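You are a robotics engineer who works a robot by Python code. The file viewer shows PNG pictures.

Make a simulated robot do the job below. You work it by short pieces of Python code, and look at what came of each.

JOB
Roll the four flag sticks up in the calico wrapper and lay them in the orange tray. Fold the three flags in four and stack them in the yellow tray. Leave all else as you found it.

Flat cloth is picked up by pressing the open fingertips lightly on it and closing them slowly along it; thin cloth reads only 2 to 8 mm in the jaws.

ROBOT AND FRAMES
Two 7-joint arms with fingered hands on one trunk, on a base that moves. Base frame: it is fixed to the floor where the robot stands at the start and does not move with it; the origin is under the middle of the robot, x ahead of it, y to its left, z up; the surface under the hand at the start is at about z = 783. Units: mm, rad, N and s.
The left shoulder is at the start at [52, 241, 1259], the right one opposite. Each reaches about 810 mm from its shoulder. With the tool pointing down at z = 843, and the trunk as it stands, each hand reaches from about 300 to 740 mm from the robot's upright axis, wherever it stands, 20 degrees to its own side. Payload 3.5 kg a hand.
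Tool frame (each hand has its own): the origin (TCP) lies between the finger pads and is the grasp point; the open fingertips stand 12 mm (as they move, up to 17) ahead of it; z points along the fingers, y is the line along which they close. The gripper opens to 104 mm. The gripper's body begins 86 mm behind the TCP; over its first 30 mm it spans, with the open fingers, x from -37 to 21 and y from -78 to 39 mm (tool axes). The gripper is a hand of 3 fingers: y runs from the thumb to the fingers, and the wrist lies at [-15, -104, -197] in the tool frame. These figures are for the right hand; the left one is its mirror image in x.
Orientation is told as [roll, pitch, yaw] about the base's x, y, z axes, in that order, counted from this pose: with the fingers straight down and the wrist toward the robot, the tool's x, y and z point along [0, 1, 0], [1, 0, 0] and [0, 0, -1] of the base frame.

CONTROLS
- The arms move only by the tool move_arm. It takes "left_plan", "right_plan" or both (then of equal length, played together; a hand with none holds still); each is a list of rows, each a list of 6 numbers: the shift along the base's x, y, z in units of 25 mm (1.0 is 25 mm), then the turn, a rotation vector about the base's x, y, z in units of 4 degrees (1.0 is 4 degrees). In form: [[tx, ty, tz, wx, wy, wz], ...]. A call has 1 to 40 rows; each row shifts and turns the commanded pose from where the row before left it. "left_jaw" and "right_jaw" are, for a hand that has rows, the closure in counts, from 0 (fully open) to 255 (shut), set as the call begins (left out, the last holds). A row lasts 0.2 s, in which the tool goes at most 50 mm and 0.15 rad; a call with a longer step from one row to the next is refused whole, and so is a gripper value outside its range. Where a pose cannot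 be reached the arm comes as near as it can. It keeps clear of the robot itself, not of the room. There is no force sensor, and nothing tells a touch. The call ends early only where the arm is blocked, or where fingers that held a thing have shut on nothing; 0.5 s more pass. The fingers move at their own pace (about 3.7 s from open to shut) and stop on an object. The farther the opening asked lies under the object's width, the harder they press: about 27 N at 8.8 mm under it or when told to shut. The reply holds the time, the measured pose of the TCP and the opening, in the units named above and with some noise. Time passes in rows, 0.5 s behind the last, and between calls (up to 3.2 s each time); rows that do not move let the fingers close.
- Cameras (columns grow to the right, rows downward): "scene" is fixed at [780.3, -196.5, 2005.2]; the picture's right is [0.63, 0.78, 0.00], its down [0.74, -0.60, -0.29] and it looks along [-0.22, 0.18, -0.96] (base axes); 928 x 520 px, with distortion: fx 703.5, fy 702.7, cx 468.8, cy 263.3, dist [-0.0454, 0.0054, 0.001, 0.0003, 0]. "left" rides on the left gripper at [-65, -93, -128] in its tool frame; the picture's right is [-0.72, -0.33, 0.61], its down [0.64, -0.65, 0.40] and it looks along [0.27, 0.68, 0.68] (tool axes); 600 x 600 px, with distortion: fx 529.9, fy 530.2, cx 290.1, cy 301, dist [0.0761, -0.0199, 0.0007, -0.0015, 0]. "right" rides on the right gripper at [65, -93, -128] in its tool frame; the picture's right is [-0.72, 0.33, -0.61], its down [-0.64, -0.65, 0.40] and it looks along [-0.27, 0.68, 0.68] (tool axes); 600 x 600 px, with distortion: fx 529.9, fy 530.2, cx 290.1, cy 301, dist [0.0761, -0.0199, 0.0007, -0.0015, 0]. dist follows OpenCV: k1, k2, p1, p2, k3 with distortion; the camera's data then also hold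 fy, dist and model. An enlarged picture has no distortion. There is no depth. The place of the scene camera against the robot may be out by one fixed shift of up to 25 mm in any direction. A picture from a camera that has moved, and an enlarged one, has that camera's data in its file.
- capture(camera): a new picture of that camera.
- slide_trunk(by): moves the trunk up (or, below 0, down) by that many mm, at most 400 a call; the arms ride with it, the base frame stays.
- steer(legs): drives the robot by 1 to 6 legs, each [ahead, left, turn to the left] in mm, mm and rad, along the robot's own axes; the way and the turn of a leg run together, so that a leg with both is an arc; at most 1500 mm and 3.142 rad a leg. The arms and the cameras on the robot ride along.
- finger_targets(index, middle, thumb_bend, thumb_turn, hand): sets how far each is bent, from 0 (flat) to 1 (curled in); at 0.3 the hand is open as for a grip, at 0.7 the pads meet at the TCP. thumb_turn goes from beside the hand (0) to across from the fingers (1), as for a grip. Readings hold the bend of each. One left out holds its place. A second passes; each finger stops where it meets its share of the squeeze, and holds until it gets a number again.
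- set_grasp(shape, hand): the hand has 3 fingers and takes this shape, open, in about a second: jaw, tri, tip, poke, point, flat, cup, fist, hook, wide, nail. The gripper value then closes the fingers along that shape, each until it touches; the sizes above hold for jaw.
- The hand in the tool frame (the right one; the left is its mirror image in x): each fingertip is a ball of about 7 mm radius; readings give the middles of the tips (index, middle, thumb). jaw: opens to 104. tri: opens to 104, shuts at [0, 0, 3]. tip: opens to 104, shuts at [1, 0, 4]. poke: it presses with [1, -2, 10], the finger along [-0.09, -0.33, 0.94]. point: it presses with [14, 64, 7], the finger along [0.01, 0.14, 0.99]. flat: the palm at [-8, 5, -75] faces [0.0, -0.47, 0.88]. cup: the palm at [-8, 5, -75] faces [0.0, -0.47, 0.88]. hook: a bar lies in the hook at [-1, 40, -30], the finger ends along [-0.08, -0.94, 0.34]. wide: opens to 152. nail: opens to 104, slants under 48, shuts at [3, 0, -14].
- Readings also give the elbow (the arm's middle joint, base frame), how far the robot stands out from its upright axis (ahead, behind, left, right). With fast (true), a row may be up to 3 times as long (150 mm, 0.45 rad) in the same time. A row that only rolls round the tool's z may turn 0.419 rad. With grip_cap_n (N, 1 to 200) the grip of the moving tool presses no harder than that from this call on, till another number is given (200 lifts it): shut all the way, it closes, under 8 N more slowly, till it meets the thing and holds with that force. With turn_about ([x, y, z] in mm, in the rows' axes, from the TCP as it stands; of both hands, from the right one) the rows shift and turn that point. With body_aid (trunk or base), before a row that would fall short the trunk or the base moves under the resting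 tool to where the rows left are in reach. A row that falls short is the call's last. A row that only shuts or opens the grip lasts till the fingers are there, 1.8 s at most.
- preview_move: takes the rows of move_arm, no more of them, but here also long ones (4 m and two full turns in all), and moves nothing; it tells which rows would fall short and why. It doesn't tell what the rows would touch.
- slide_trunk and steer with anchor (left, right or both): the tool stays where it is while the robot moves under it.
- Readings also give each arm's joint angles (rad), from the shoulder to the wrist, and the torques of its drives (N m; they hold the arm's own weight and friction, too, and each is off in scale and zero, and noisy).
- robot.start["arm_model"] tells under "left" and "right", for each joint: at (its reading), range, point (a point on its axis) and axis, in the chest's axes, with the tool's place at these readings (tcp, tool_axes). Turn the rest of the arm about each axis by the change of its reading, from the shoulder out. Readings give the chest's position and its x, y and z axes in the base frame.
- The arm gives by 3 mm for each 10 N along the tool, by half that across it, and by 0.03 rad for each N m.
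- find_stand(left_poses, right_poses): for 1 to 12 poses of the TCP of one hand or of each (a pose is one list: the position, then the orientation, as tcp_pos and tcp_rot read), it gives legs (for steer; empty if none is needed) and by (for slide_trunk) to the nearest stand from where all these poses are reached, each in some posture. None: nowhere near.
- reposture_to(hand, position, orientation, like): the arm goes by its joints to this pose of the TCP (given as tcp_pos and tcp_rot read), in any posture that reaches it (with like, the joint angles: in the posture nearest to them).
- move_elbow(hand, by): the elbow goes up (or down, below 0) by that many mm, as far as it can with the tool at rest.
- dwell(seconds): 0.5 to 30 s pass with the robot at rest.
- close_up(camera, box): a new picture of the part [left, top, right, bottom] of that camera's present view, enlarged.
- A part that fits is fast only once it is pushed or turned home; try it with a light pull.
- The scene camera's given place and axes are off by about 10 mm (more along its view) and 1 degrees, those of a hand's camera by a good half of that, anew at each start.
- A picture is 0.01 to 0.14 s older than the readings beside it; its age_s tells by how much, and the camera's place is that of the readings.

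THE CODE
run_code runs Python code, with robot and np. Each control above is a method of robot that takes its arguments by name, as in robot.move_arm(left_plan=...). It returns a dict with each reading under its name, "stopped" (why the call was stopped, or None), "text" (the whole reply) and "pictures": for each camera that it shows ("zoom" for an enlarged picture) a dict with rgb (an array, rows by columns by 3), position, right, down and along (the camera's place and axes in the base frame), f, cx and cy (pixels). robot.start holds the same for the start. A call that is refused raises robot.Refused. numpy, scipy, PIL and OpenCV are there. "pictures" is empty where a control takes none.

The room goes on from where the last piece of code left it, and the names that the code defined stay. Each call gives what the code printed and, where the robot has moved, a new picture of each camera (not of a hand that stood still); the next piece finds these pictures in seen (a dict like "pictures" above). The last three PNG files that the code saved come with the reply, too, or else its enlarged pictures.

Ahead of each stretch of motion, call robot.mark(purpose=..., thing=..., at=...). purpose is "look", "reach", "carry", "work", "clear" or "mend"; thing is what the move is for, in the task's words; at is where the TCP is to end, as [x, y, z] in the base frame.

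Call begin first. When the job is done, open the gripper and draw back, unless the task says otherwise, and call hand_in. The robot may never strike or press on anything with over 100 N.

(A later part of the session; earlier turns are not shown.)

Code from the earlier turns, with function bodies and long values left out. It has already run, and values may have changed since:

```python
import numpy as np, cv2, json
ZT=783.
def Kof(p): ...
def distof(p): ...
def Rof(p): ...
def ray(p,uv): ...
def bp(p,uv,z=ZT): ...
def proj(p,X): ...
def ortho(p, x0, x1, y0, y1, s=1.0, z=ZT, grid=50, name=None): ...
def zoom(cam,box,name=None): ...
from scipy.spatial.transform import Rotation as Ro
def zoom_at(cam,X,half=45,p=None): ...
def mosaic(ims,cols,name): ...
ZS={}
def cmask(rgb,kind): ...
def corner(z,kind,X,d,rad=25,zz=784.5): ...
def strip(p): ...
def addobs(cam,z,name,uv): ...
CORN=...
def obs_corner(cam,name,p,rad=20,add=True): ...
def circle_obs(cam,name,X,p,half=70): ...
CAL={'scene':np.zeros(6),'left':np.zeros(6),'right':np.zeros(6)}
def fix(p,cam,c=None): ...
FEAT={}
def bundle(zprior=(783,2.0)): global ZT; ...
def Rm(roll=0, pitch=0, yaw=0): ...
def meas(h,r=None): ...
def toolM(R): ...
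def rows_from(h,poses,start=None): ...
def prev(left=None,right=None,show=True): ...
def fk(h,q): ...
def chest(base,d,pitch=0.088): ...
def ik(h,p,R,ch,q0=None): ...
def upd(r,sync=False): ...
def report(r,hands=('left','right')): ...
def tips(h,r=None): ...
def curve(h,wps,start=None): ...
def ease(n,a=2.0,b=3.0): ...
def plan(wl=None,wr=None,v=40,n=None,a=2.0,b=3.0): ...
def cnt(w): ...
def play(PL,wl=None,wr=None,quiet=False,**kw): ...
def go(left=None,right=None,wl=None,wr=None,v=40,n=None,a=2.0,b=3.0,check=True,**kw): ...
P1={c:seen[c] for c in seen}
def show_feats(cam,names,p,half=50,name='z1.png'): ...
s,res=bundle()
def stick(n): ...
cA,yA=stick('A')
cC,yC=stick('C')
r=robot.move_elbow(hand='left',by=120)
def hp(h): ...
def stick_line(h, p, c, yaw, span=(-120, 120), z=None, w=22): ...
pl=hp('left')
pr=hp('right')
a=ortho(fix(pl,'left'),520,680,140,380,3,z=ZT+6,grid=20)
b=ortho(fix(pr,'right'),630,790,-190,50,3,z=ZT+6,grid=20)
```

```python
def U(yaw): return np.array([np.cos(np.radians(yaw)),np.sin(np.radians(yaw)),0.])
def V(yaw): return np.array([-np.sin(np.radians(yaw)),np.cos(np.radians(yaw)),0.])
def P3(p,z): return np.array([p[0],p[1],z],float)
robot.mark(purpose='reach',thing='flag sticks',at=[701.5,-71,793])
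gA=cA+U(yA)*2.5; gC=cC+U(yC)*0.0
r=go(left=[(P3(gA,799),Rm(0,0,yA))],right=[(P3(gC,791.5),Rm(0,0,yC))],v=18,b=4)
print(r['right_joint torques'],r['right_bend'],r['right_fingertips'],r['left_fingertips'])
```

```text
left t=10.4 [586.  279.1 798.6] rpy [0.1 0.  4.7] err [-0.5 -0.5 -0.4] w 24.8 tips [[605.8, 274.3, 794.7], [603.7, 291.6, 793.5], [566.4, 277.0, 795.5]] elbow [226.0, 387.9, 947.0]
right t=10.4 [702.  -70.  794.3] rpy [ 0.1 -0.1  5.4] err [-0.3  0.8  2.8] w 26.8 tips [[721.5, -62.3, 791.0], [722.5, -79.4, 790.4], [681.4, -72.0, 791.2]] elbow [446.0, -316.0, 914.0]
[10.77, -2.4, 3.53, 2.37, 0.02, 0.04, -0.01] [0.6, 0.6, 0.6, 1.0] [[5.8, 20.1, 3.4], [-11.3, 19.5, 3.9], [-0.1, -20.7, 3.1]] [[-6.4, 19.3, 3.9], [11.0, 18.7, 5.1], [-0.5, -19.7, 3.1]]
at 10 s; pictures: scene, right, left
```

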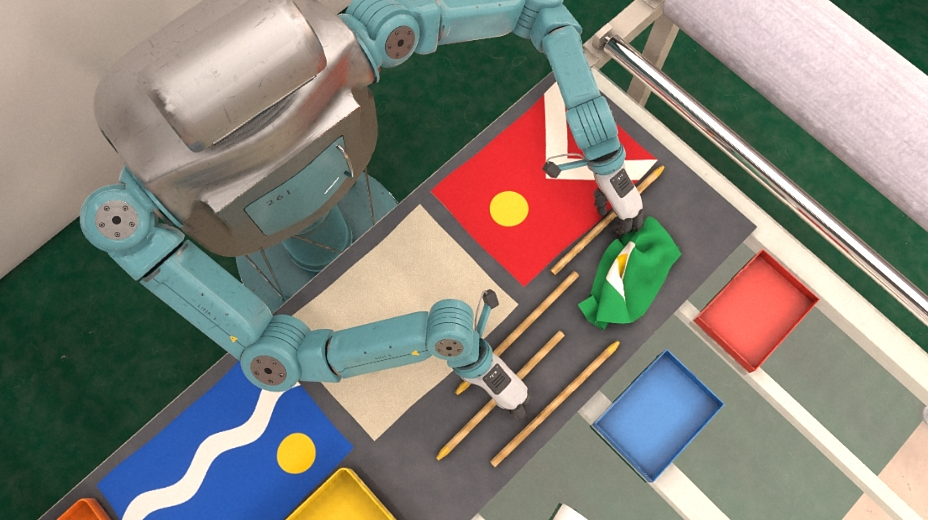

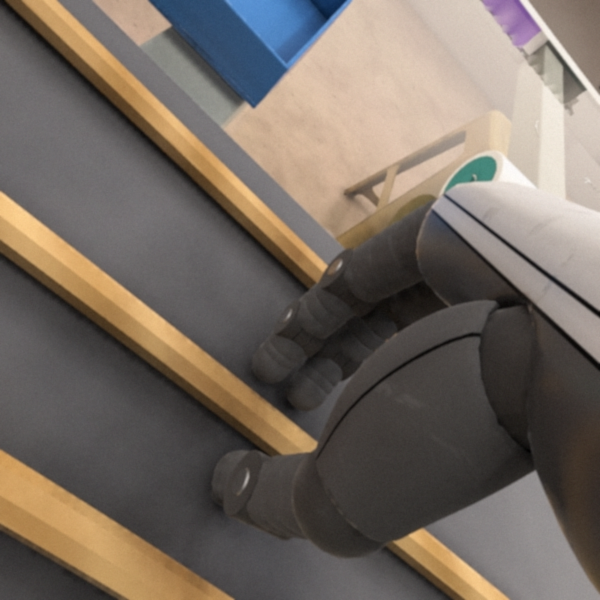

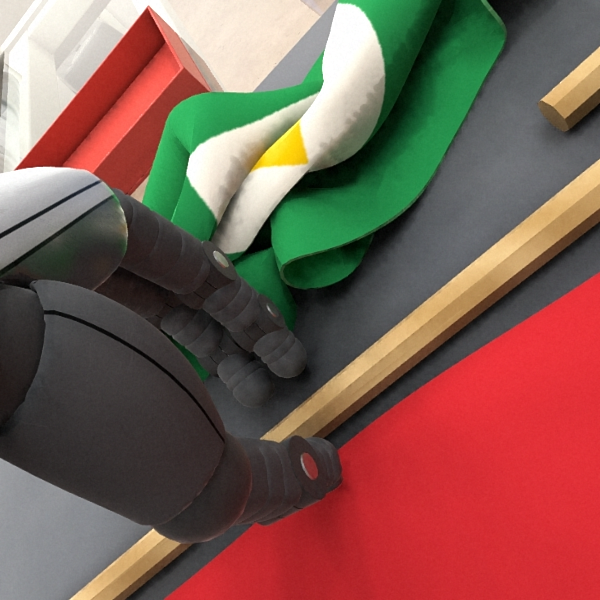

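```python
gA=cA+U(yA)*1.5
r=go(left=[(P3(gA,796.4),Rm(0,0,yA))],right=[(P3(gC+U(yC)*-0.3,794.8),Rm(0,0,yC))],n=5,a=1,b=1,wl=0,wr=0,grip_cap_n=12)
print(r['left_fingertips'],r['right_fingertips'])
robot.mark(purpose='carry',thing='flag sticks',at=[511,-123,800])
r=go(left=[P3(gA,835)],right=[P3(gC,835)],v=14,a=3,b=1)
print(r['left_fingertips'],r['right_fingertips'])
```

```text
left t=13.0 [585.5 279.1 799.2] rpy [ 0.1 -0.2  4.6] err [ 0.  -0.5  2.8] w 6.2 tips [[594.1, 273.5, 796.7], [592.3, 290.3, 797.0], [575.1, 278.7, 795.9]] elbow [224.0, 389.0, 948.0]
right t=13.0 [701.5 -71.2 794.6] rpy [ 0.  -0.1  5.3] err [-0.5 -0.3 -0.2] w 5.0 tips [[708.0, -64.3, 790.8], [711.8, -81.5, 790.1], [687.2, -72.6, 791.6]] elbow [457.0, -328.0, 930.0]
[[-6.3, 8.1, 2.5], [10.6, 7.7, 2.2], [0.4, -10.4, 3.3]] [[6.3, 7.1, 3.8], [-11.2, 9.3, 4.5], [-0.1, -14.4, 3.0]]
clock: 14.5
left_tcp_pos: [585.3, 279.1, 834.8]
left_tcp_rot: [0.002, 0.002, 0.082]
left_gripper_width: 0.0
left_shape: jaw
left_bend: [0.71, 0.71, 0.71, 1.0]
left_fingertips: [[-6.1, 4.1, 4.3], [11.7, 1.8, 3.1], [0.6, -6.3, 1.9]]
left_joint angles: [0.641, 1.189, -0.239, 2.03, 0.958, -1.318, 0.581]
left_joint torques: [10.48, 6.98, 6.72, 1.74, -0.35, 0.46, 0.02]
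left_elbow: [232.0, 392.0, 960.0]
right_tcp_pos: [701.8, -71.5, 834.2]
right_tcp_rot: [0.0, 0.0, 0.092]
right_gripper_width: 5.0
right_shape: jaw
right_bend: [0.69, 0.69, 0.66, 1.0]
right_fingertips: [[6.3, 7.1, 3.8], [-11.2, 9.3, 4.5], [-0.1, -14.4, 3.0]]
right_joint angles: [1.401, -0.03, -1.019, 1.309, 0.415, -1.571, 0.93]
right_joint torques: [14.79, -3.69, 6.65, 4.01, -0.4, 0.37, 0.03]
right_elbow: [464.0, -326.0, 947.0]
left joints allow a turn about the tool's z of: [3.316, -2.443]
right joints allow a turn about the tool's z of: [0.873, -1.571]
trunk travel left (down, up): [-160.0, 594.0]
robot x, y, heading: [59.2, -131.7, 0.029]
stands out: [690.0, 240.0, 590.0, 300.0]
chest position: [159.6, -128.7, 1065.9]
chest axes: [[0.9634, 0.0303, -0.2663], [-0.0315, 0.9995, 0.0], [0.2662, 0.0084, 0.9639]]
stopped in row 5 (left hand): the held thing left the tool; the commanded pose is now the measured one
STOPPED: stopped in row 5 (left hand): the held thing left the tool; the commanded pose is now the measured one
left t=14.5 [585.3 279.1 834.8] rpy [0.1 0.1 4.7] err [-0.2 -0.5 -0.2] w 0.0 tips [[589.9, 273.4, 830.5], [586.1, 290.9, 831.7], [579.0, 279.2, 832.9]] elbow [232.0, 392.0, 960.0]
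right t=14.5 [701.8 -71.5 834.2] rpy [0.  0.  5.3] err [-0.5 -0.7 -0.8] w 5.0 tips [[708.3, -64.6, 830.4], [712.1, -81.8, 829.7], [687.5, -72.9, 831.2]] elbow [464.0, -326.0, 947.0]
Traceback (most recent call last):
  File "code14", line 6, in <module>
    r=go(left=[P3(gA,835)],right=[P3(gC,835)],v=14,a=3,b=1)
  File "code9", line 64, in go
    return play(PL,wl,wr,**kw)
  File "code9", line 56, in play
    print(r['text']); report(r,list(PL)); upd(r,True); raise RuntimeError('move ended early')
                                                       ^^^^^^^^^^^^^^^^^^^^^^^^^^^^^^^^^^^^^^
RuntimeError: move ended early
at 15 s; pictures: scene, right, left
```

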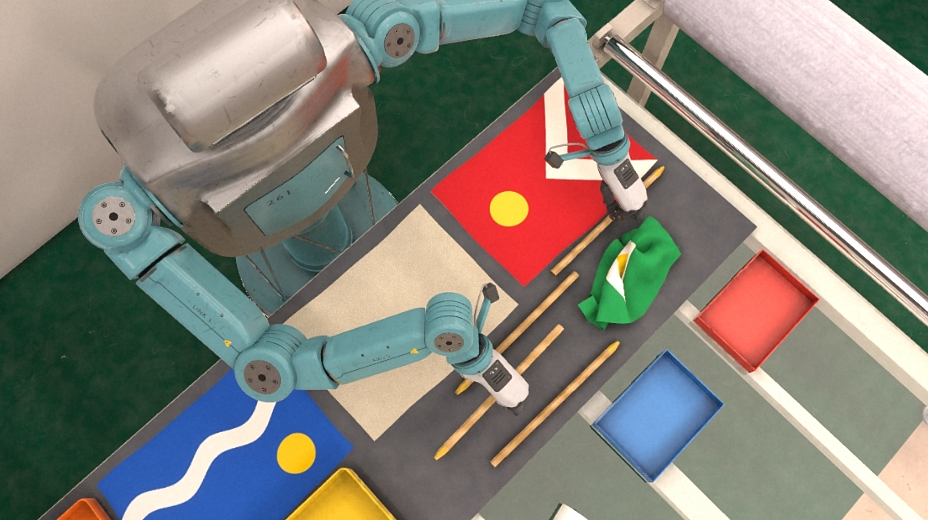

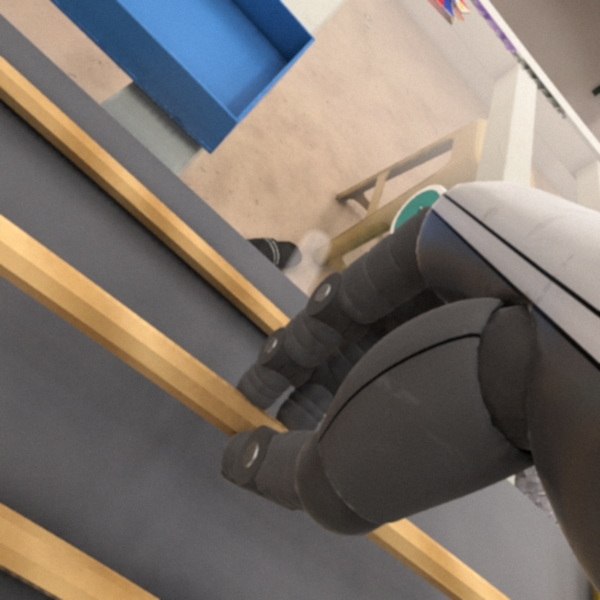

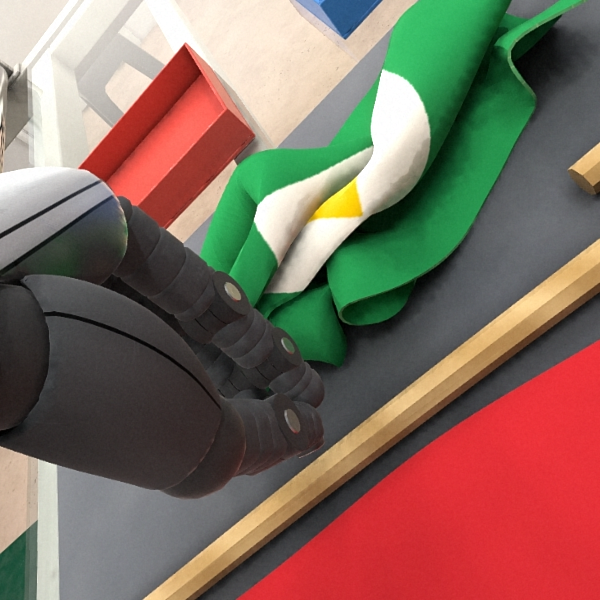

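```python
pl=hp('left'); pr=hp('right'); ps=hp('scene')
print(stick_line('left',pl,cA,yA))
p,R=meas('right'); print(stick_line('right',pr,p,yC,z=p[2]-5))
z1=zoom('right',[170,330,370,530]); z2=zoom('left',[200,330,400,530])
mosaic([z1['rgb'],z2['rgb']],2,'z1.png')
zs=zoom('scene',[400,150,700,480])
a=ortho(fix(zs,'scene'),540,820,-260,480,2,z=ZT+6,grid=20,name='z2.png')
a=ortho(fix(zs,'scene'),640,780,-260,120,4,z=829,grid=20,name='z3.png')
```

```text
[(-70, -4.8, 10.5, 2.9), (-60, -4.8, 10.5, 2.9), (-50, -4.8, 10.2, 2.8), (-40, -5.0, 10.2, 2.6), (-30, -5.0, 10.2, 2.6), (-20, -5.2, 10.0, 2.4), (-10, -5.2, 10.0, 2.4), (0, -5.2, 10.0, 2.4), (10, -5.5, 10.0, 2.2), (20, -5.5, 21.8, 8.1), (30, -5.5, 19.2, 6.9), (40, -5.8, 21.8, 8.0), (50, -5.8, 21.8, 8.0), (60, -5.8, 9.5, 1.9)]
[(-60, -10.8, 0.0, -5.4), (-20, -13.2, 0.8, -6.2), (0, -19.5, 2.5, -8.5), (10, -13.2, 21.8, 4.2), (20, -13.5, 2.0, -5.8), (30, -14.0, 1.8, -6.1), (40, -14.2, 1.5, -6.4), (50, -14.8, 1.0, -6.9), (60, -15.0, 0.8, -7.1), (70, -15.2, 0.2, -7.5), (80, -15.5, -0.2, -7.9)]
at 15 s; pictures: z1.png, z2.png, z3.png
```

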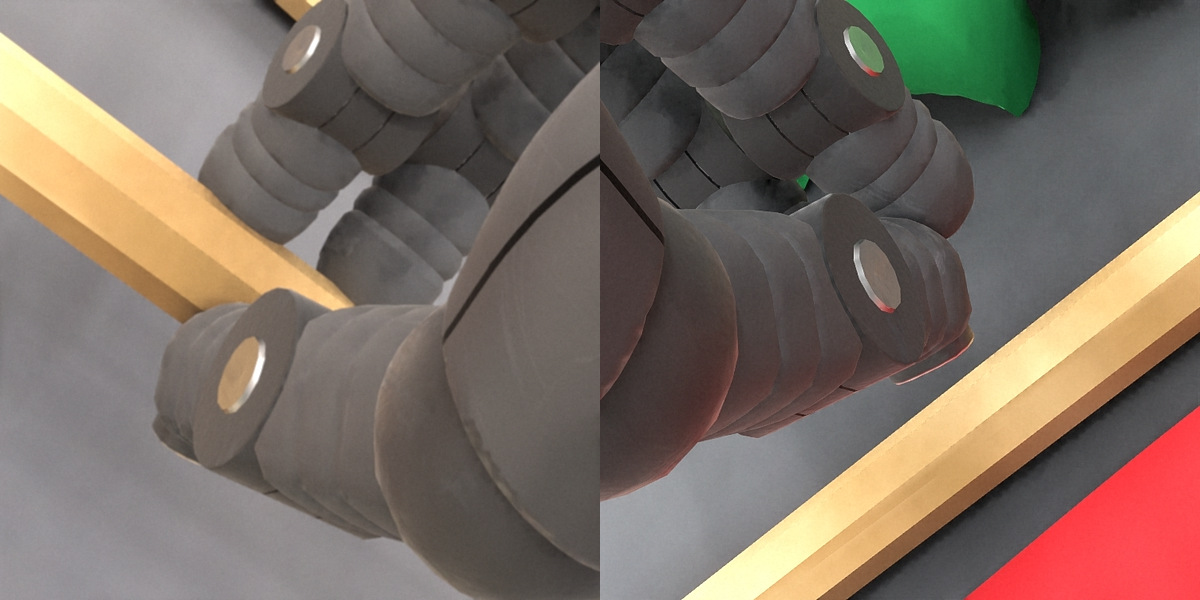

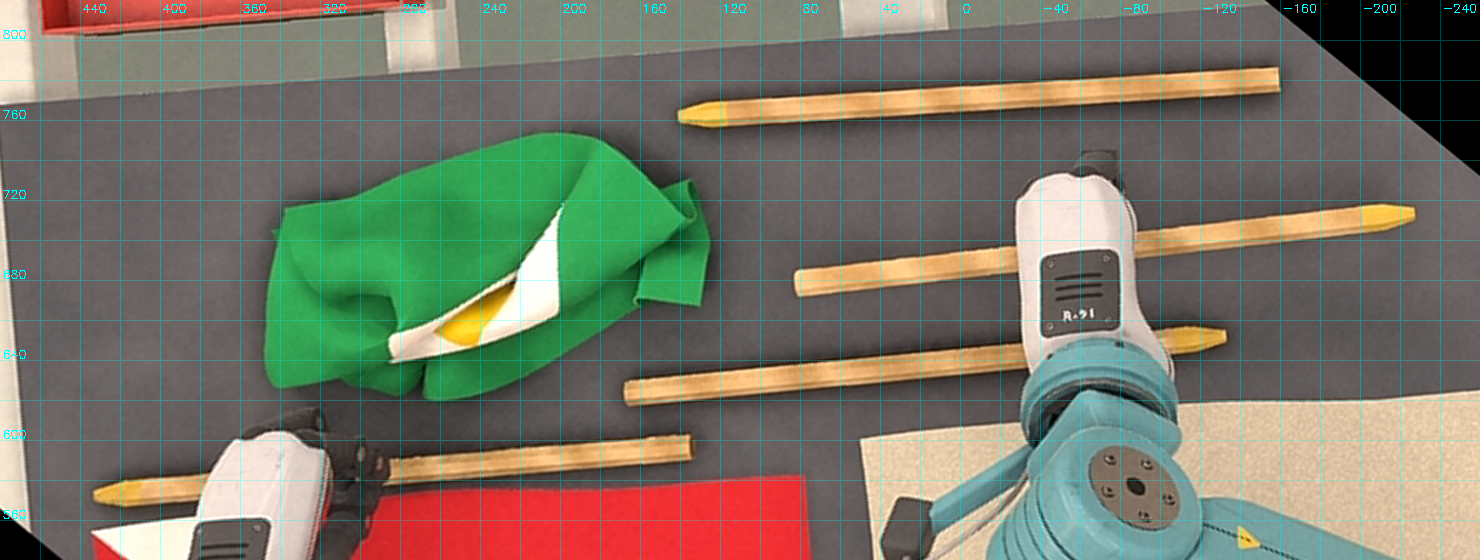

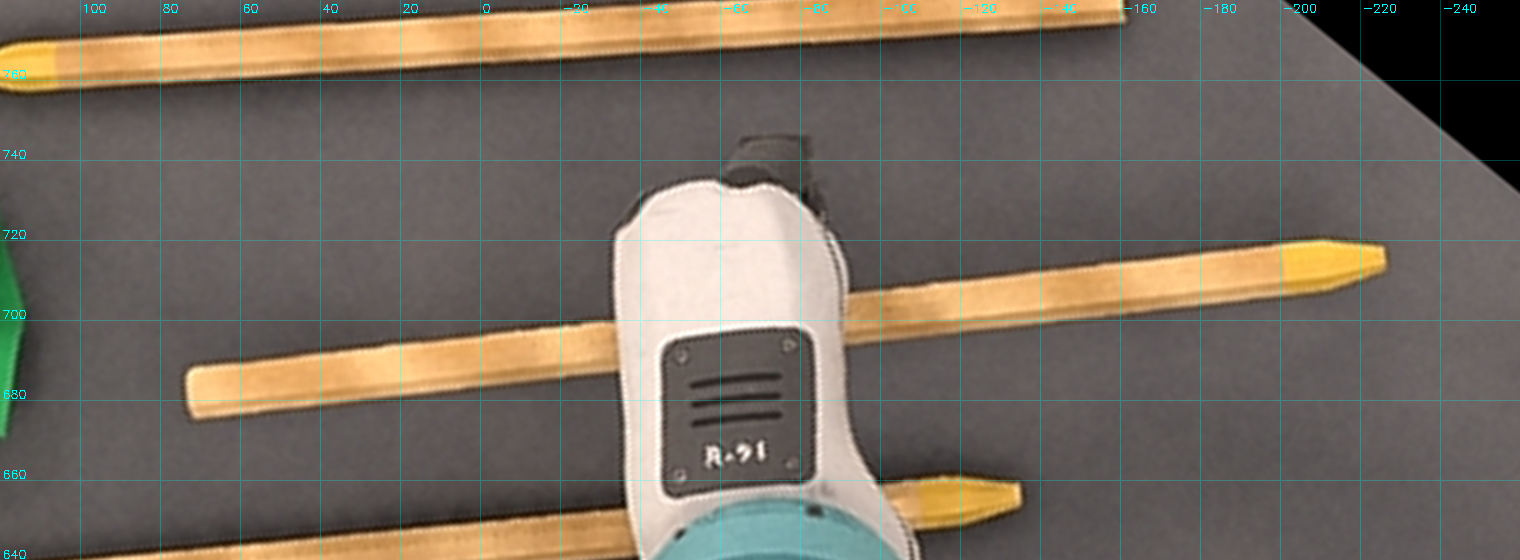

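```python
s,res=bundle((783.4,0.3)); print(ZT)
for k in ['cal_nl','cal_nr','cal_fl','cal_fr']: print(k,FEAT[k].round(1))
cn=(FEAT['cal_nl']+FEAT['cal_nr'])/2; cf=(FEAT['cal_fl']+FEAT['cal_fr'])/2
YC=4.35
print(cn,cf,np.degrees(np.arctan2(*(cf-cn)[1::-1])))
def calpt(u,v=0,z=0): 
    mid=(cn+cf)/2; return P3(mid+U(YC)*(u-130)+V(YC)*v,z)
print(stick_line('left',pl,cA,yA)[:8])
p,R=meas('right'); print(stick_line('right',pr,p,yC,z=p[2]-5)[4:])
gA=cA+U(yA)*(1.7+2.3)+V(yA)*10
robot.mark(purpose='mend',thing='flag sticks',at=[float(gA[0]),float(gA[1]),794])
putC=calpt(171,0)+U(YC)*4+V(YC)*4
r=go(left=[(P3(gA,820),Rm(0,0,yA))],right=[(P3((gC+putC)/2,845),Rm(0,0,4)),(P3(putC,820),Rm(0,0,YC-1.2))],wl=20,v=35)
```

```text
783.3715472957174
cal_nl [341.4  34.2 784.9]
cal_nr [ 366.8 -304.1  784.9]
cal_fl [600.8  50.6 784.9]
cal_fr [ 626.8 -288.2  784.9]
[ 354.09566502 -134.94676957  784.8715473 ] [ 613.81351075 -118.78909423  784.8715473 ] 3.5599209948804074
[(-70, -4.8, 10.2, 2.8), (-60, -4.8, 10.2, 2.8), (-50, -5.0, 10.2, 2.6), (-40, -5.0, 10.2, 2.6), (-30, -5.0, 10.2, 2.6), (-20, -5.2, 10.0, 2.4), (-10, -5.2, 10.0, 2.4), (0, -5.2, 9.8, 2.2)]
[(20, -13.0, 2.8, -5.1), (30, -13.2, 2.5, -5.4), (40, -13.8, 2.2, -5.8), (50, -14.0, 1.8, -6.1), (60, -14.2, 1.5, -6.4), (70, -14.8, 1.0, -6.9), (80, -15.0, 0.5, -7.2)]
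left t=16.7 [587.2 289.5 820.1] rpy [0.1 0.1 4.7] err [ 0.  -0.2  0.1] w 20.6 tips [[604.5, 285.6, 816.5], [602.8, 302.1, 816.1], [569.1, 287.7, 816.8]] elbow [226.0, 392.0, 959.0]
right t=16.7 [ 528.8 -119.6  819.8] rpy [-0.1 -0.2  3.5] err [ 0.3 -0.1 -0.2] w 5.0 tips [[534.9, -111.2, 815.9], [538.8, -130.2, 815.4], [514.4, -120.6, 816.8]] elbow [472.0, -413.0, 970.0]
at 17 s; pictures: scene, right, left
```

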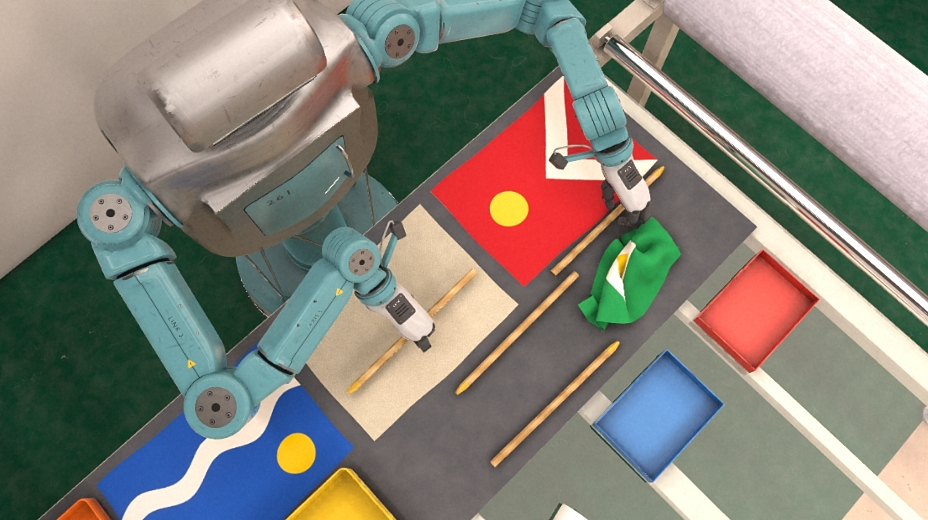

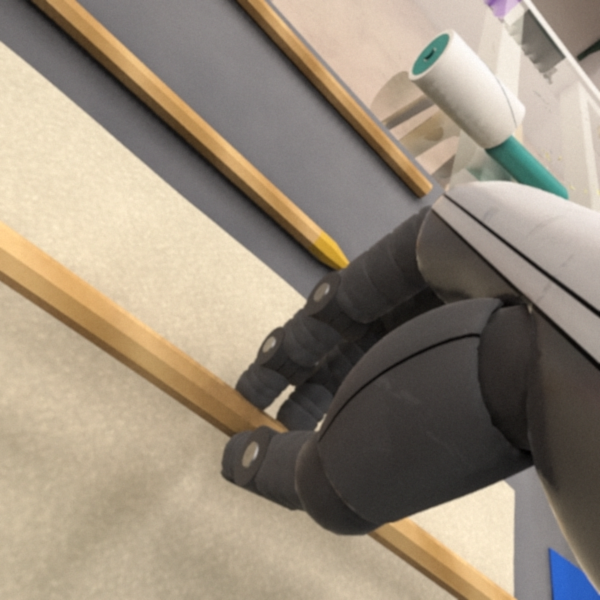

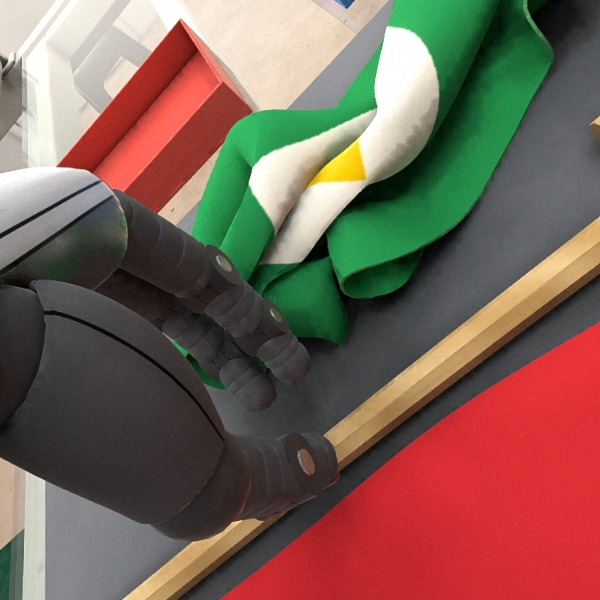

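```python
def ortho_r(p,o,yaw,u0,u1,v0,v1,s=3,z=None,grid=20,name=None):
    # rectified picture in a turned frame (origin o, heading yaw); up = +u, left = +v
    Rz=Ro.from_euler('z',-yaw,degrees=True)
    q=dict(p); q['position']=Rz.apply(np.array(p['position'])-P3(o,0))
    for k in('right','down','along'): q[k]=Rz.apply(p[k])
    return ortho(q,u0,u1,v0,v1,s,ZT+1 if z is None else z,grid,name)
def scene_zoom(X,half=110):
    p=fix(hp('scene'),'scene'); return fix(zoom_at('scene',X,half,p),'scene')
def stick_scene(c,yaw,z,zs=None,w=12):
    zs=zs or scene_zoom(P3(c,z),95)
    a=np.arange(-w,w,0.25); T=np.arange(-175,175,1.0)
    X=P3(c,z)+T[:,None,None]*V(yaw)+a[None,:,None]*U(yaw)
    uv=proj(zs,X.reshape(-1,3)).reshape(len(T),len(a),2).astype(np.float32)
    col=cv2.remap(np.ascontiguousarray(zs['rgb']),uv[...,0],uv[...,1],cv2.INTER_LINEAR).astype(float)
    m=(col[...,0]>1.42*col[...,2])&(col[...,1]>1.12*col[...,2])&(col[...,0]>col[...,1])&(col[...,0]>120)
    wd=m.sum(1)*0.25; ok=(wd>9.5)&(wd<14.5); mid=(m*a).sum(1)/np.maximum(m.sum(1),1)
    k=np.polyfit(T[ok],mid[ok],1)
    for _ in range(3):
        ok&=np.abs(np.polyval(k,T)-mid)<1.0; k=np.polyfit(T[ok],mid[ok],1)
    e=T[(wd>3.5)&(np.abs(np.polyval(k,T)-mid)<3)]
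    vm=(e.min()+e.max())/2
    cen=P3(c,z)+U(yaw)*np.polyval(k,vm)+V(yaw)*vm; yw=yaw-np.degrees(k[0])
    print('stick: du %.1f dv %.1f len %.0f yaw %.2f n %d'%(np.polyval(k,vm),vm,e.max()-e.min(),yw,ok.sum()),cen.round(1))
    return cen,yw
cen,yw=stick_scene(calpt(171),YC,815)
zs=scene_zoom(calpt(130,0,785),130)
ortho_r(zs,calpt(0),YC,-20,290,-200,200,2.5,name='z1.png');
```

```text
stick: du 3.4 dv -32.0 len 238 yaw 4.78 n 8 [ 530.7 -155.4  815. ]
at 17 s; pictures: z1.png
```

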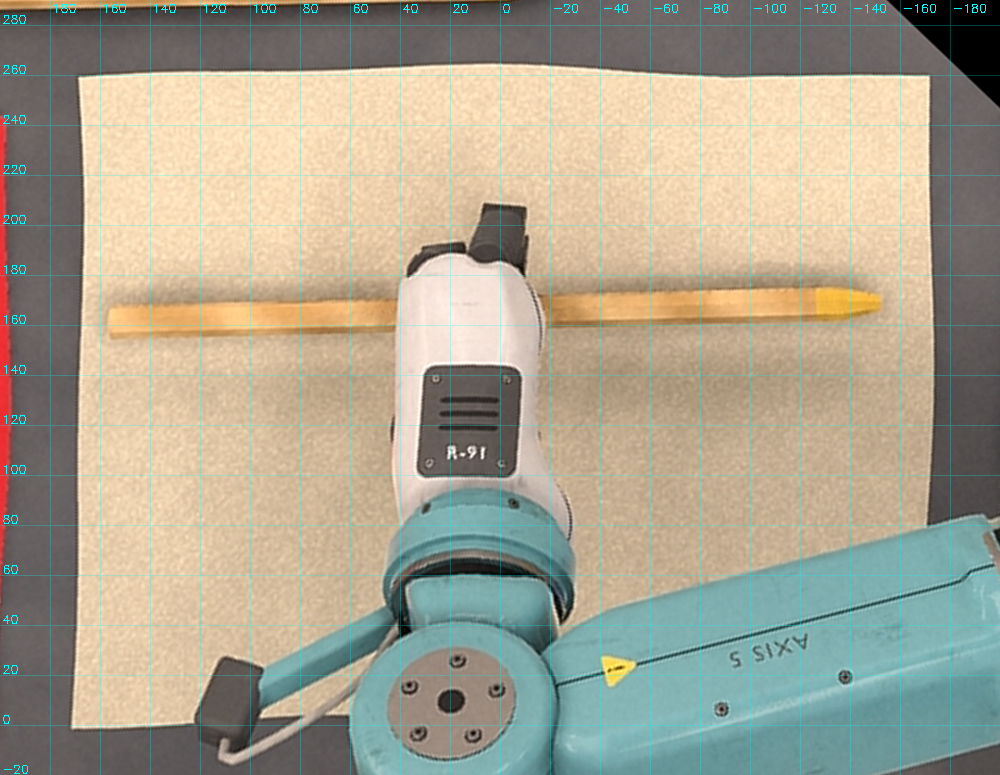

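```python
def stick_scene(c,yaw,z,zs=None,w=12,th=1.62):
    zs=zs or scene_zoom(P3(c,z),95)
    a=np.arange(-w,w,0.25); T=np.arange(-175,175,1.0)
    X=P3(c,z)+T[:,None,None]*V(yaw)+a[None,:,None]*U(yaw)
    uv=proj(zs,X.reshape(-1,3)).reshape(len(T),len(a),2).astype(np.float32)
    col=cv2.remap(np.ascontiguousarray(zs['rgb']),uv[...,0],uv[...,1],cv2.INTER_LINEAR).astype(float)
    col=cv2.blur(col,(1,5))
    m=(col[...,0]>th*col[...,2])&(col[...,1]>1.2*col[...,2])&(col[...,0]>col[...,1])&(col[...,0]>120)
    wd=m.sum(1)*0.25; ok=(wd>9.0)&(wd<14.5); mid=(m*a).sum(1)/np.maximum(m.sum(1),1)
    k=np.polyfit(T[ok],mid[ok],1)
    for _ in range(3):
        ok&=np.abs(np.polyval(k,T)-mid)<1.0; k=np.polyfit(T[ok],mid[ok],1)
    e=T[(wd>3.5)&(np.abs(np.polyval(k,T)-mid)<3)]
    vm=(e.min()+e.max())/2
    cen=P3(c,z)+U(yaw)*np.polyval(k,vm)+V(yaw)*vm; yw=yaw-np.degrees(k[0])
    print('stick: du %.1f dv %.1f len %.0f yaw %.2f n %d w %.1f'%(np.polyval(k,vm),vm,e.max()-e.min(),yw,ok.sum(),wd[ok].mean()),cen.round(1))
    return cen,yw
cen,yw=stick_scene(calpt(171),YC,815)
pr=hp('right'); p,R=meas('right'); print(p,R.as_euler('xyz',degrees=True))
print(ortho_r(fix(pr,'right'),calpt(0),YC,130,210,-80,120,4,z=815,name='z1.png').shape)
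```

```text
stick: du 0.8 dv -0.5 len 301 yaw 5.81 n 237 w 13.7 [ 525.7 -124.2  815. ]
[ 528.8 -119.6  819.8] [-0.11459156 -0.17188734  3.49504255]
(320, 800, 3)
at 17 s; pictures: z1.png
```

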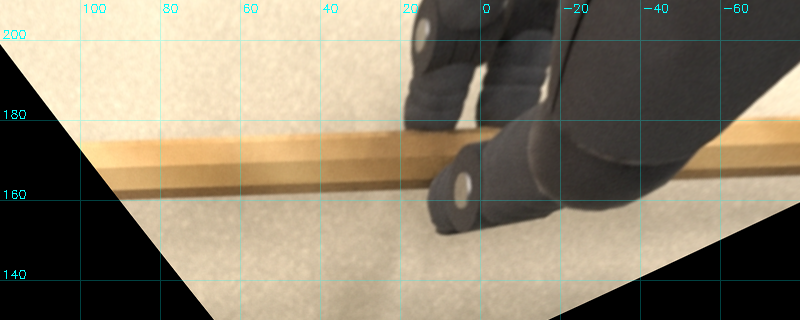

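```python
robot.mark(purpose='carry',thing='flag sticks',at=[float(putC[0]),float(putC[1]),797])
Rc=Rm(0,0,YC-1.2-1.3); pc=putC-U(YC)*0.8
r=go(left=[(P3(gA,793.6),Rm(0,0,yA))],right=[(P3(pc,797.0),Rc)],v=10,b=3)
print(r['left_fingertips'])
r=go(left=[P3(gA,793.5)],right=[P3(pc,797.3)],n=4,a=1,b=1,wl=0,wr=19,grip_cap_n=8)
print(r['left_fingertips'],r['right_fingertips'])
```

```text
left t=18.2 [587.4 289.3 795.3] rpy [0.  0.  4.7] err [ 0.2 -0.4  1.7] w 20.4 tips [[604.7, 285.4, 791.7], [603.0, 301.9, 791.3], [569.3, 287.5, 792.0]] elbow [222.0, 390.0, 950.0]
right t=18.2 [ 526.9 -119.8  797.3] rpy [-0.1 -0.2  2.2] err [-0.8 -0.3  0.3] w 5.0 tips [[533.2, -111.6, 793.4], [536.6, -130.6, 792.9], [512.5, -120.5, 794.3]] elbow [473.0, -413.0, 972.0]
[[-5.3, 16.9, 3.6], [11.3, 16.6, 4.0], [-0.3, -18.2, 3.3]]
left t=20.0 [586.9 289.  796.4] rpy [0.  0.1 4.6] err [-0.3 -0.7  2.9] w 0.8 tips [[595.7, 283.4, 791.2], [593.7, 300.2, 792.4], [572.9, 287.7, 793.0]] elbow [222.0, 390.0, 950.0]
right t=20.0 [ 527.2 -119.4  797.6] rpy [-0.1 -0.2  2.2] err [-0.5  0.1  0.3] w 16.4 tips [[544.2, -112.9, 793.0], [543.5, -129.4, 793.6], [509.0, -119.3, 794.0]] elbow [473.0, -412.0, 972.0]
[[-6.3, 8.3, 5.2], [10.6, 7.7, 4.0], [-0.2, -14.1, 3.4]] [[5.9, 17.2, 4.6], [-10.6, 15.9, 4.1], [0.8, -18.2, 3.5]]
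at 20 s; pictures: scene, right, left
```

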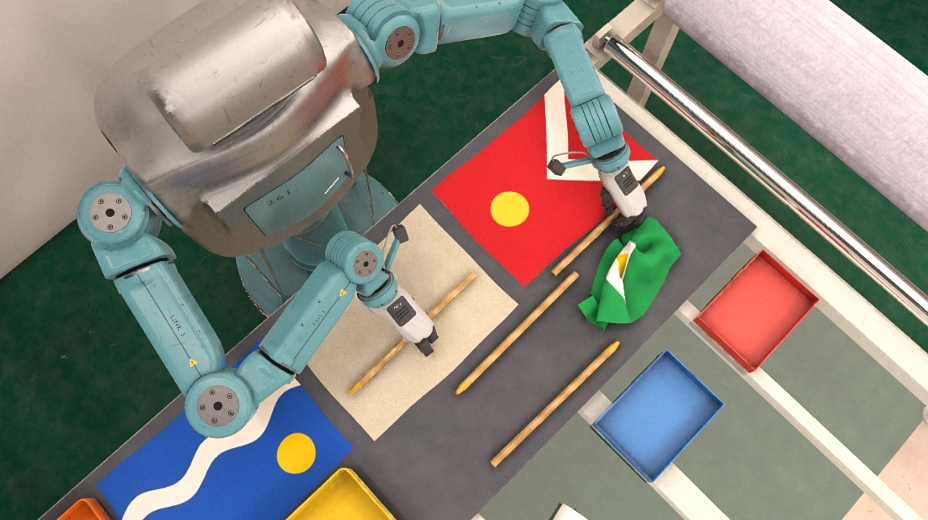

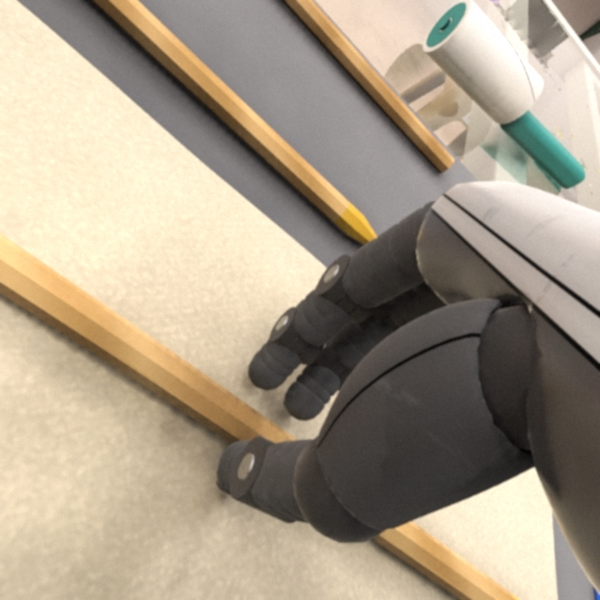

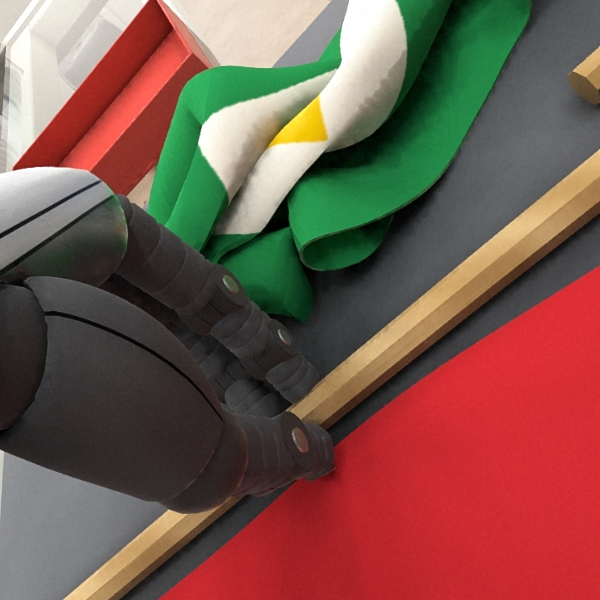

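```python
robot.mark(purpose='carry',thing='flag sticks',at=[497,-125,800])
r=go(left=[P3(gA,828)],right=[P3(pc,830)],v=9,a=3,b=1)
print(r['left_fingertips'],r['left_bend'])
```

```text
left t=21.8 [586.8 289.6 828.5] rpy [0.1 0.  4.7] err [-0.4 -0.1  0.5] w 0.0 tips [[592.6, 284.1, 824.4], [590.3, 299.3, 825.7], [581.9, 288.9, 825.7]] elbow [227.0, 393.0, 961.0]
right t=21.8 [ 527.3 -119.7  830.3] rpy [-0.1 -0.2  1.9] err [-0.4 -0.2  0.3] w 16.4 tips [[544.3, -113.2, 825.7], [543.6, -129.8, 826.3], [509.1, -119.5, 826.7]] elbow [481.0, -410.0, 1002.9]
[[-6.0, 5.3, 4.1], [9.4, 4.3, 2.8], [-0.3, -4.9, 2.8]] [0.7, 0.71, 0.7, 1.0]
at 22 s; pictures: scene, right, left
```

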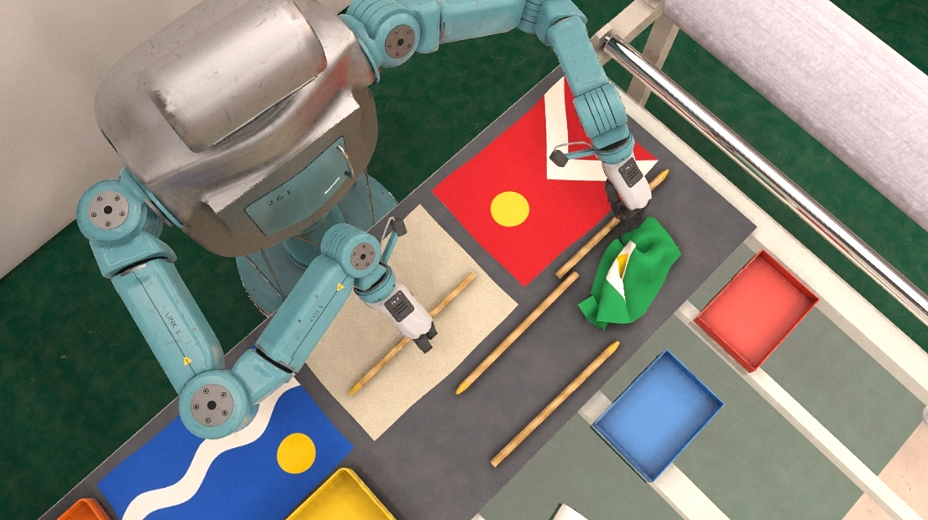

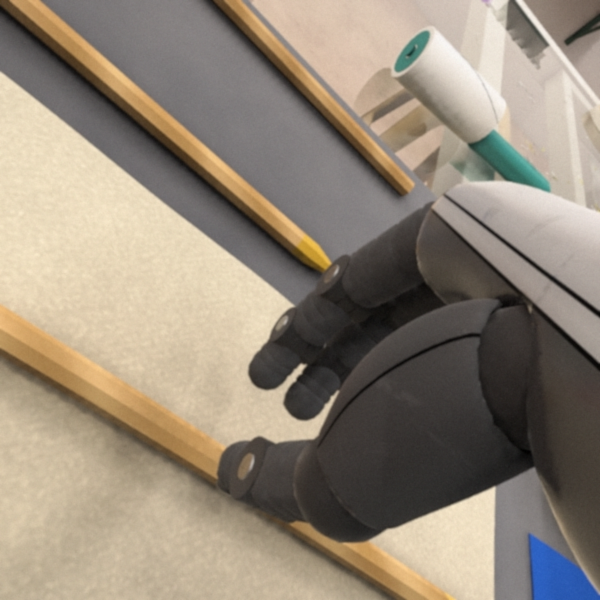

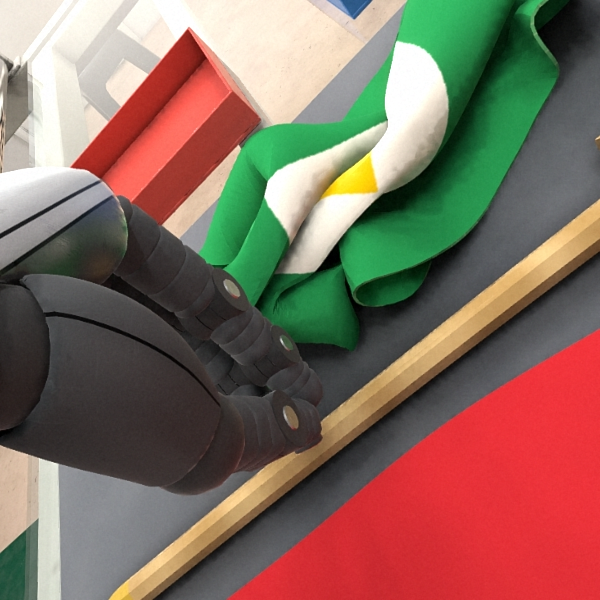

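```python
cA2,yA2=stick_scene(cA+U(yA)*12,yA,ZT+6,th=1.4)
pl=hp('left'); print(stick_line('left',pl,cA2,yA2,w=14))
robot.mark(purpose='mend',thing='flag sticks',at=[float(cA2[0]),float(cA2[1]),800])
r=go(left=[(P3(cA2-V(yA2)*4,848),Rm(0,0,yA2))],right=[(calpt(205,-190,850),Rm(0,0,YC))],v=40)
r=robot.set_grasp(shape='nail',hand='left'); upd(r); print(r['left_fingertips'],r['left_gripper_width'],r['left_bend'])
r=go(left=[P3(cA2-V(yA2)*4,846)],n=12,a=1,b=1,wl=24); print(r['left_fingertips'],r['left_gripper_width'],r['left_bend'])
zoom('left',[150,280,420,550],'z1.png');
```

```text
stick: du -1.4 dv 6.0 len 300 yaw 4.49 n 201 w 12.4 [594.1 286.3 789.4]
[(-80, -5.8, 9.8, 2.0), (-70, -5.8, 9.5, 1.9), (-60, -6.0, 9.5, 1.8), (-50, -6.0, 9.5, 1.8), (-40, -6.0, 9.5, 1.8), (-30, -6.0, 9.5, 1.8), (-20, -6.0, 9.2, 1.6), (-10, -6.2, 9.2, 1.5), (0, -6.2, 9.2, 1.5), (10, -6.2, 9.2, 1.5), (20, -6.5, 12.0, 2.8), (30, -6.2, 10.0, 1.9), (40, -6.5, 11.0, 2.2), (50, -6.5, 13.8, 3.6), (60, -6.8, 8.8, 1.0), (70, -6.8, 8.8, 1.0), (80, -6.8, 8.8, 1.0), (90, -6.8, 8.5, 0.9), (100, -7.0, 8.5, 0.8)]
left t=24.5 [594.5 282.7 847.8] rpy [0.  0.  4.7] err [ 0.1  0.4 -0.2] w 0.0 tips [[599.1, 277.1, 843.1], [597.8, 293.7, 845.2], [588.1, 282.9, 846.0]] elbow [242.0, 389.0, 959.0]
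right t=24.5 [ 573.  -311.2  850. ] rpy [-0.1 -0.1  4.6] err [-0.1 -0.6  0. ] w 16.4 tips [[589.7, -304.0, 845.4], [589.7, -320.5, 846.0], [554.8, -311.9, 846.5]] elbow [380.0, -599.0, 1030.0]
[[-1.1, 58.0, 3.3], [8.9, -6.4, -44.1], [0.0, -56.5, 3.0]] 98.4 [0.31, 0.91, 0.34, 0.98]
left t=29.7 [594.4 282.7 845.7] rpy [0.1 0.1 4.7] err [-0.   0.4 -0.3] w 25.0 tips [[613.7, 283.1, 859.5], [589.8, 291.7, 893.1], [574.8, 278.6, 861.1]] elbow [242.0, 389.0, 958.0]
[[-1.2, 19.2, -13.8], [9.4, -3.9, -47.4], [-2.5, -19.9, -15.4]] 25.0 [0.71, 0.93, 0.5, 1.0]
at 30 s; pictures: scene, right, left, z1.png
```

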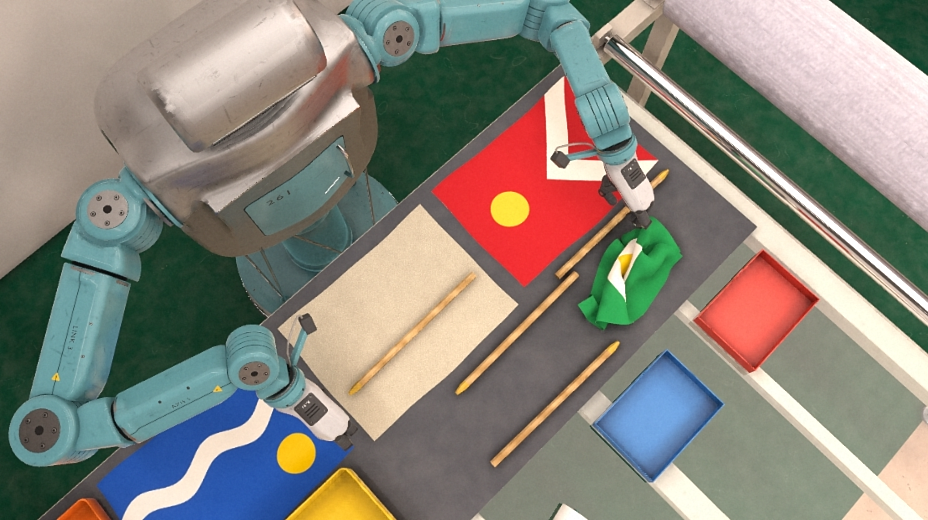

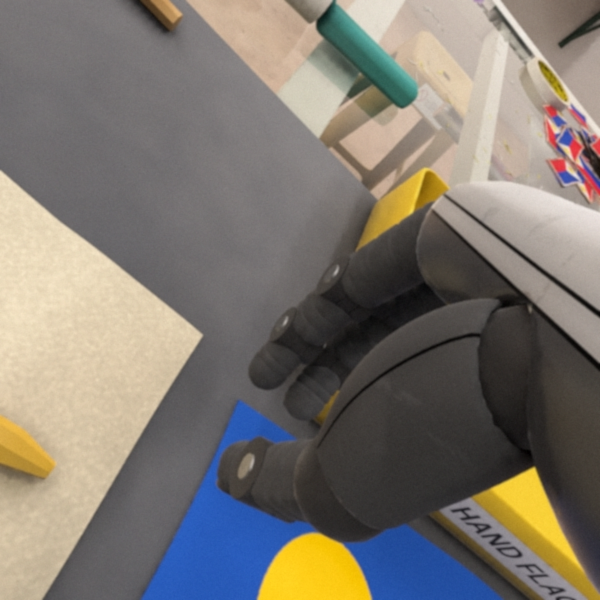

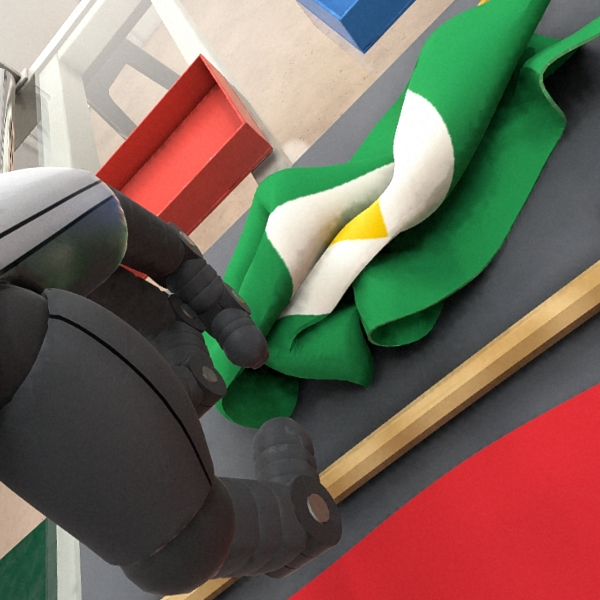

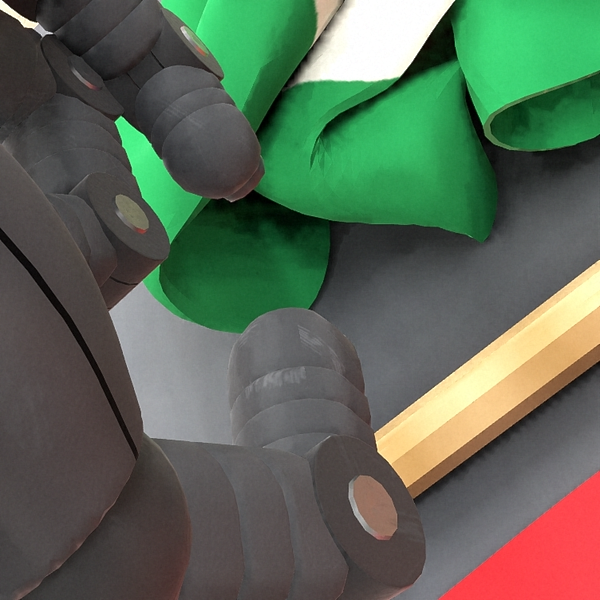

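```python
gA=cA2-V(yA2)*2+U(yA2)*1.0
robot.mark(purpose='reach',thing='flag sticks',at=[float(gA[0]),float(gA[1]),777])
r=go(left=[(P3(gA,776.0),Rm(0,0,yA2))],v=20,b=4,wl=22); print(r['left_fingertips'])
```

```text
left t=31.4 [595.3 283.7 776.4] rpy [0.  0.  4.6] err [ 0.  -0.6  0.4] w 23.0 tips [[614.8, 281.9, 790.3], [590.7, 292.8, 823.8], [576.0, 281.1, 791.3]] elbow [228.0, 382.0, 936.0]
[[-3.4, 19.3, -13.9], [9.4, -3.9, -47.4], [-1.1, -19.4, -14.9]]
at 31 s; pictures: scene, left
```

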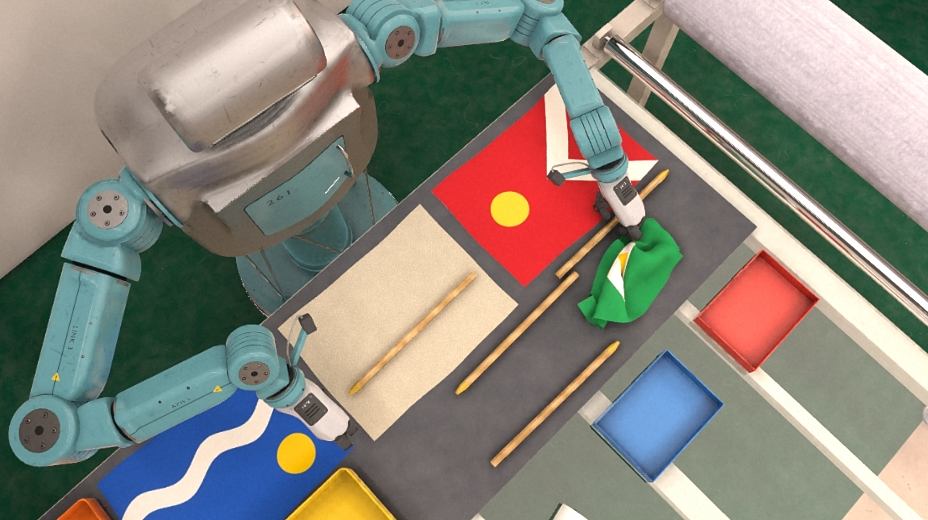

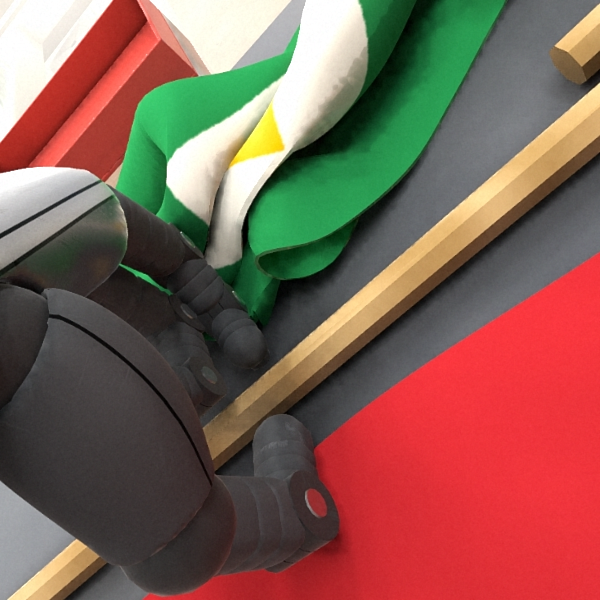

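```python
r=go(left=[P3(gA,775.3)],n=5,a=1,b=1,wl=0,grip_cap_n=5); print(r['left_fingertips'])
robot.mark(purpose='carry',thing='flag sticks',at=[497,-125,780])
r=go(left=[P3(gA,812)],v=8,a=2,b=1); print(r['left_fingertips'])
zoom('left',[150,280,420,550],'z1.png');
```

```text
left t=33.3 [595.2 283.9 775.9] rpy [0.  0.  4.7] err [-0.1 -0.4  0.6] w 7.6 tips [[604.5, 280.5, 789.9], [590.9, 293.0, 831.8], [582.4, 279.7, 791.3]] elbow [228.0, 382.0, 936.0]
[[-4.2, 9.0, -14.0], [9.4, -3.5, -55.9], [-3.1, -13.1, -15.4]]
left t=35.1 [594.9 284.3 811.9] rpy [0.1 0.  4.7] err [-0.4 -0.  -0.1] w 7.4 tips [[604.2, 280.8, 825.9], [590.7, 293.3, 867.8], [582.1, 280.1, 827.3]] elbow [234.0, 385.9, 948.0]
[[-4.2, 9.0, -14.0], [9.4, -3.5, -55.9], [-3.1, -13.1, -15.4]]
at 35 s; pictures: scene, left, z1.png
```

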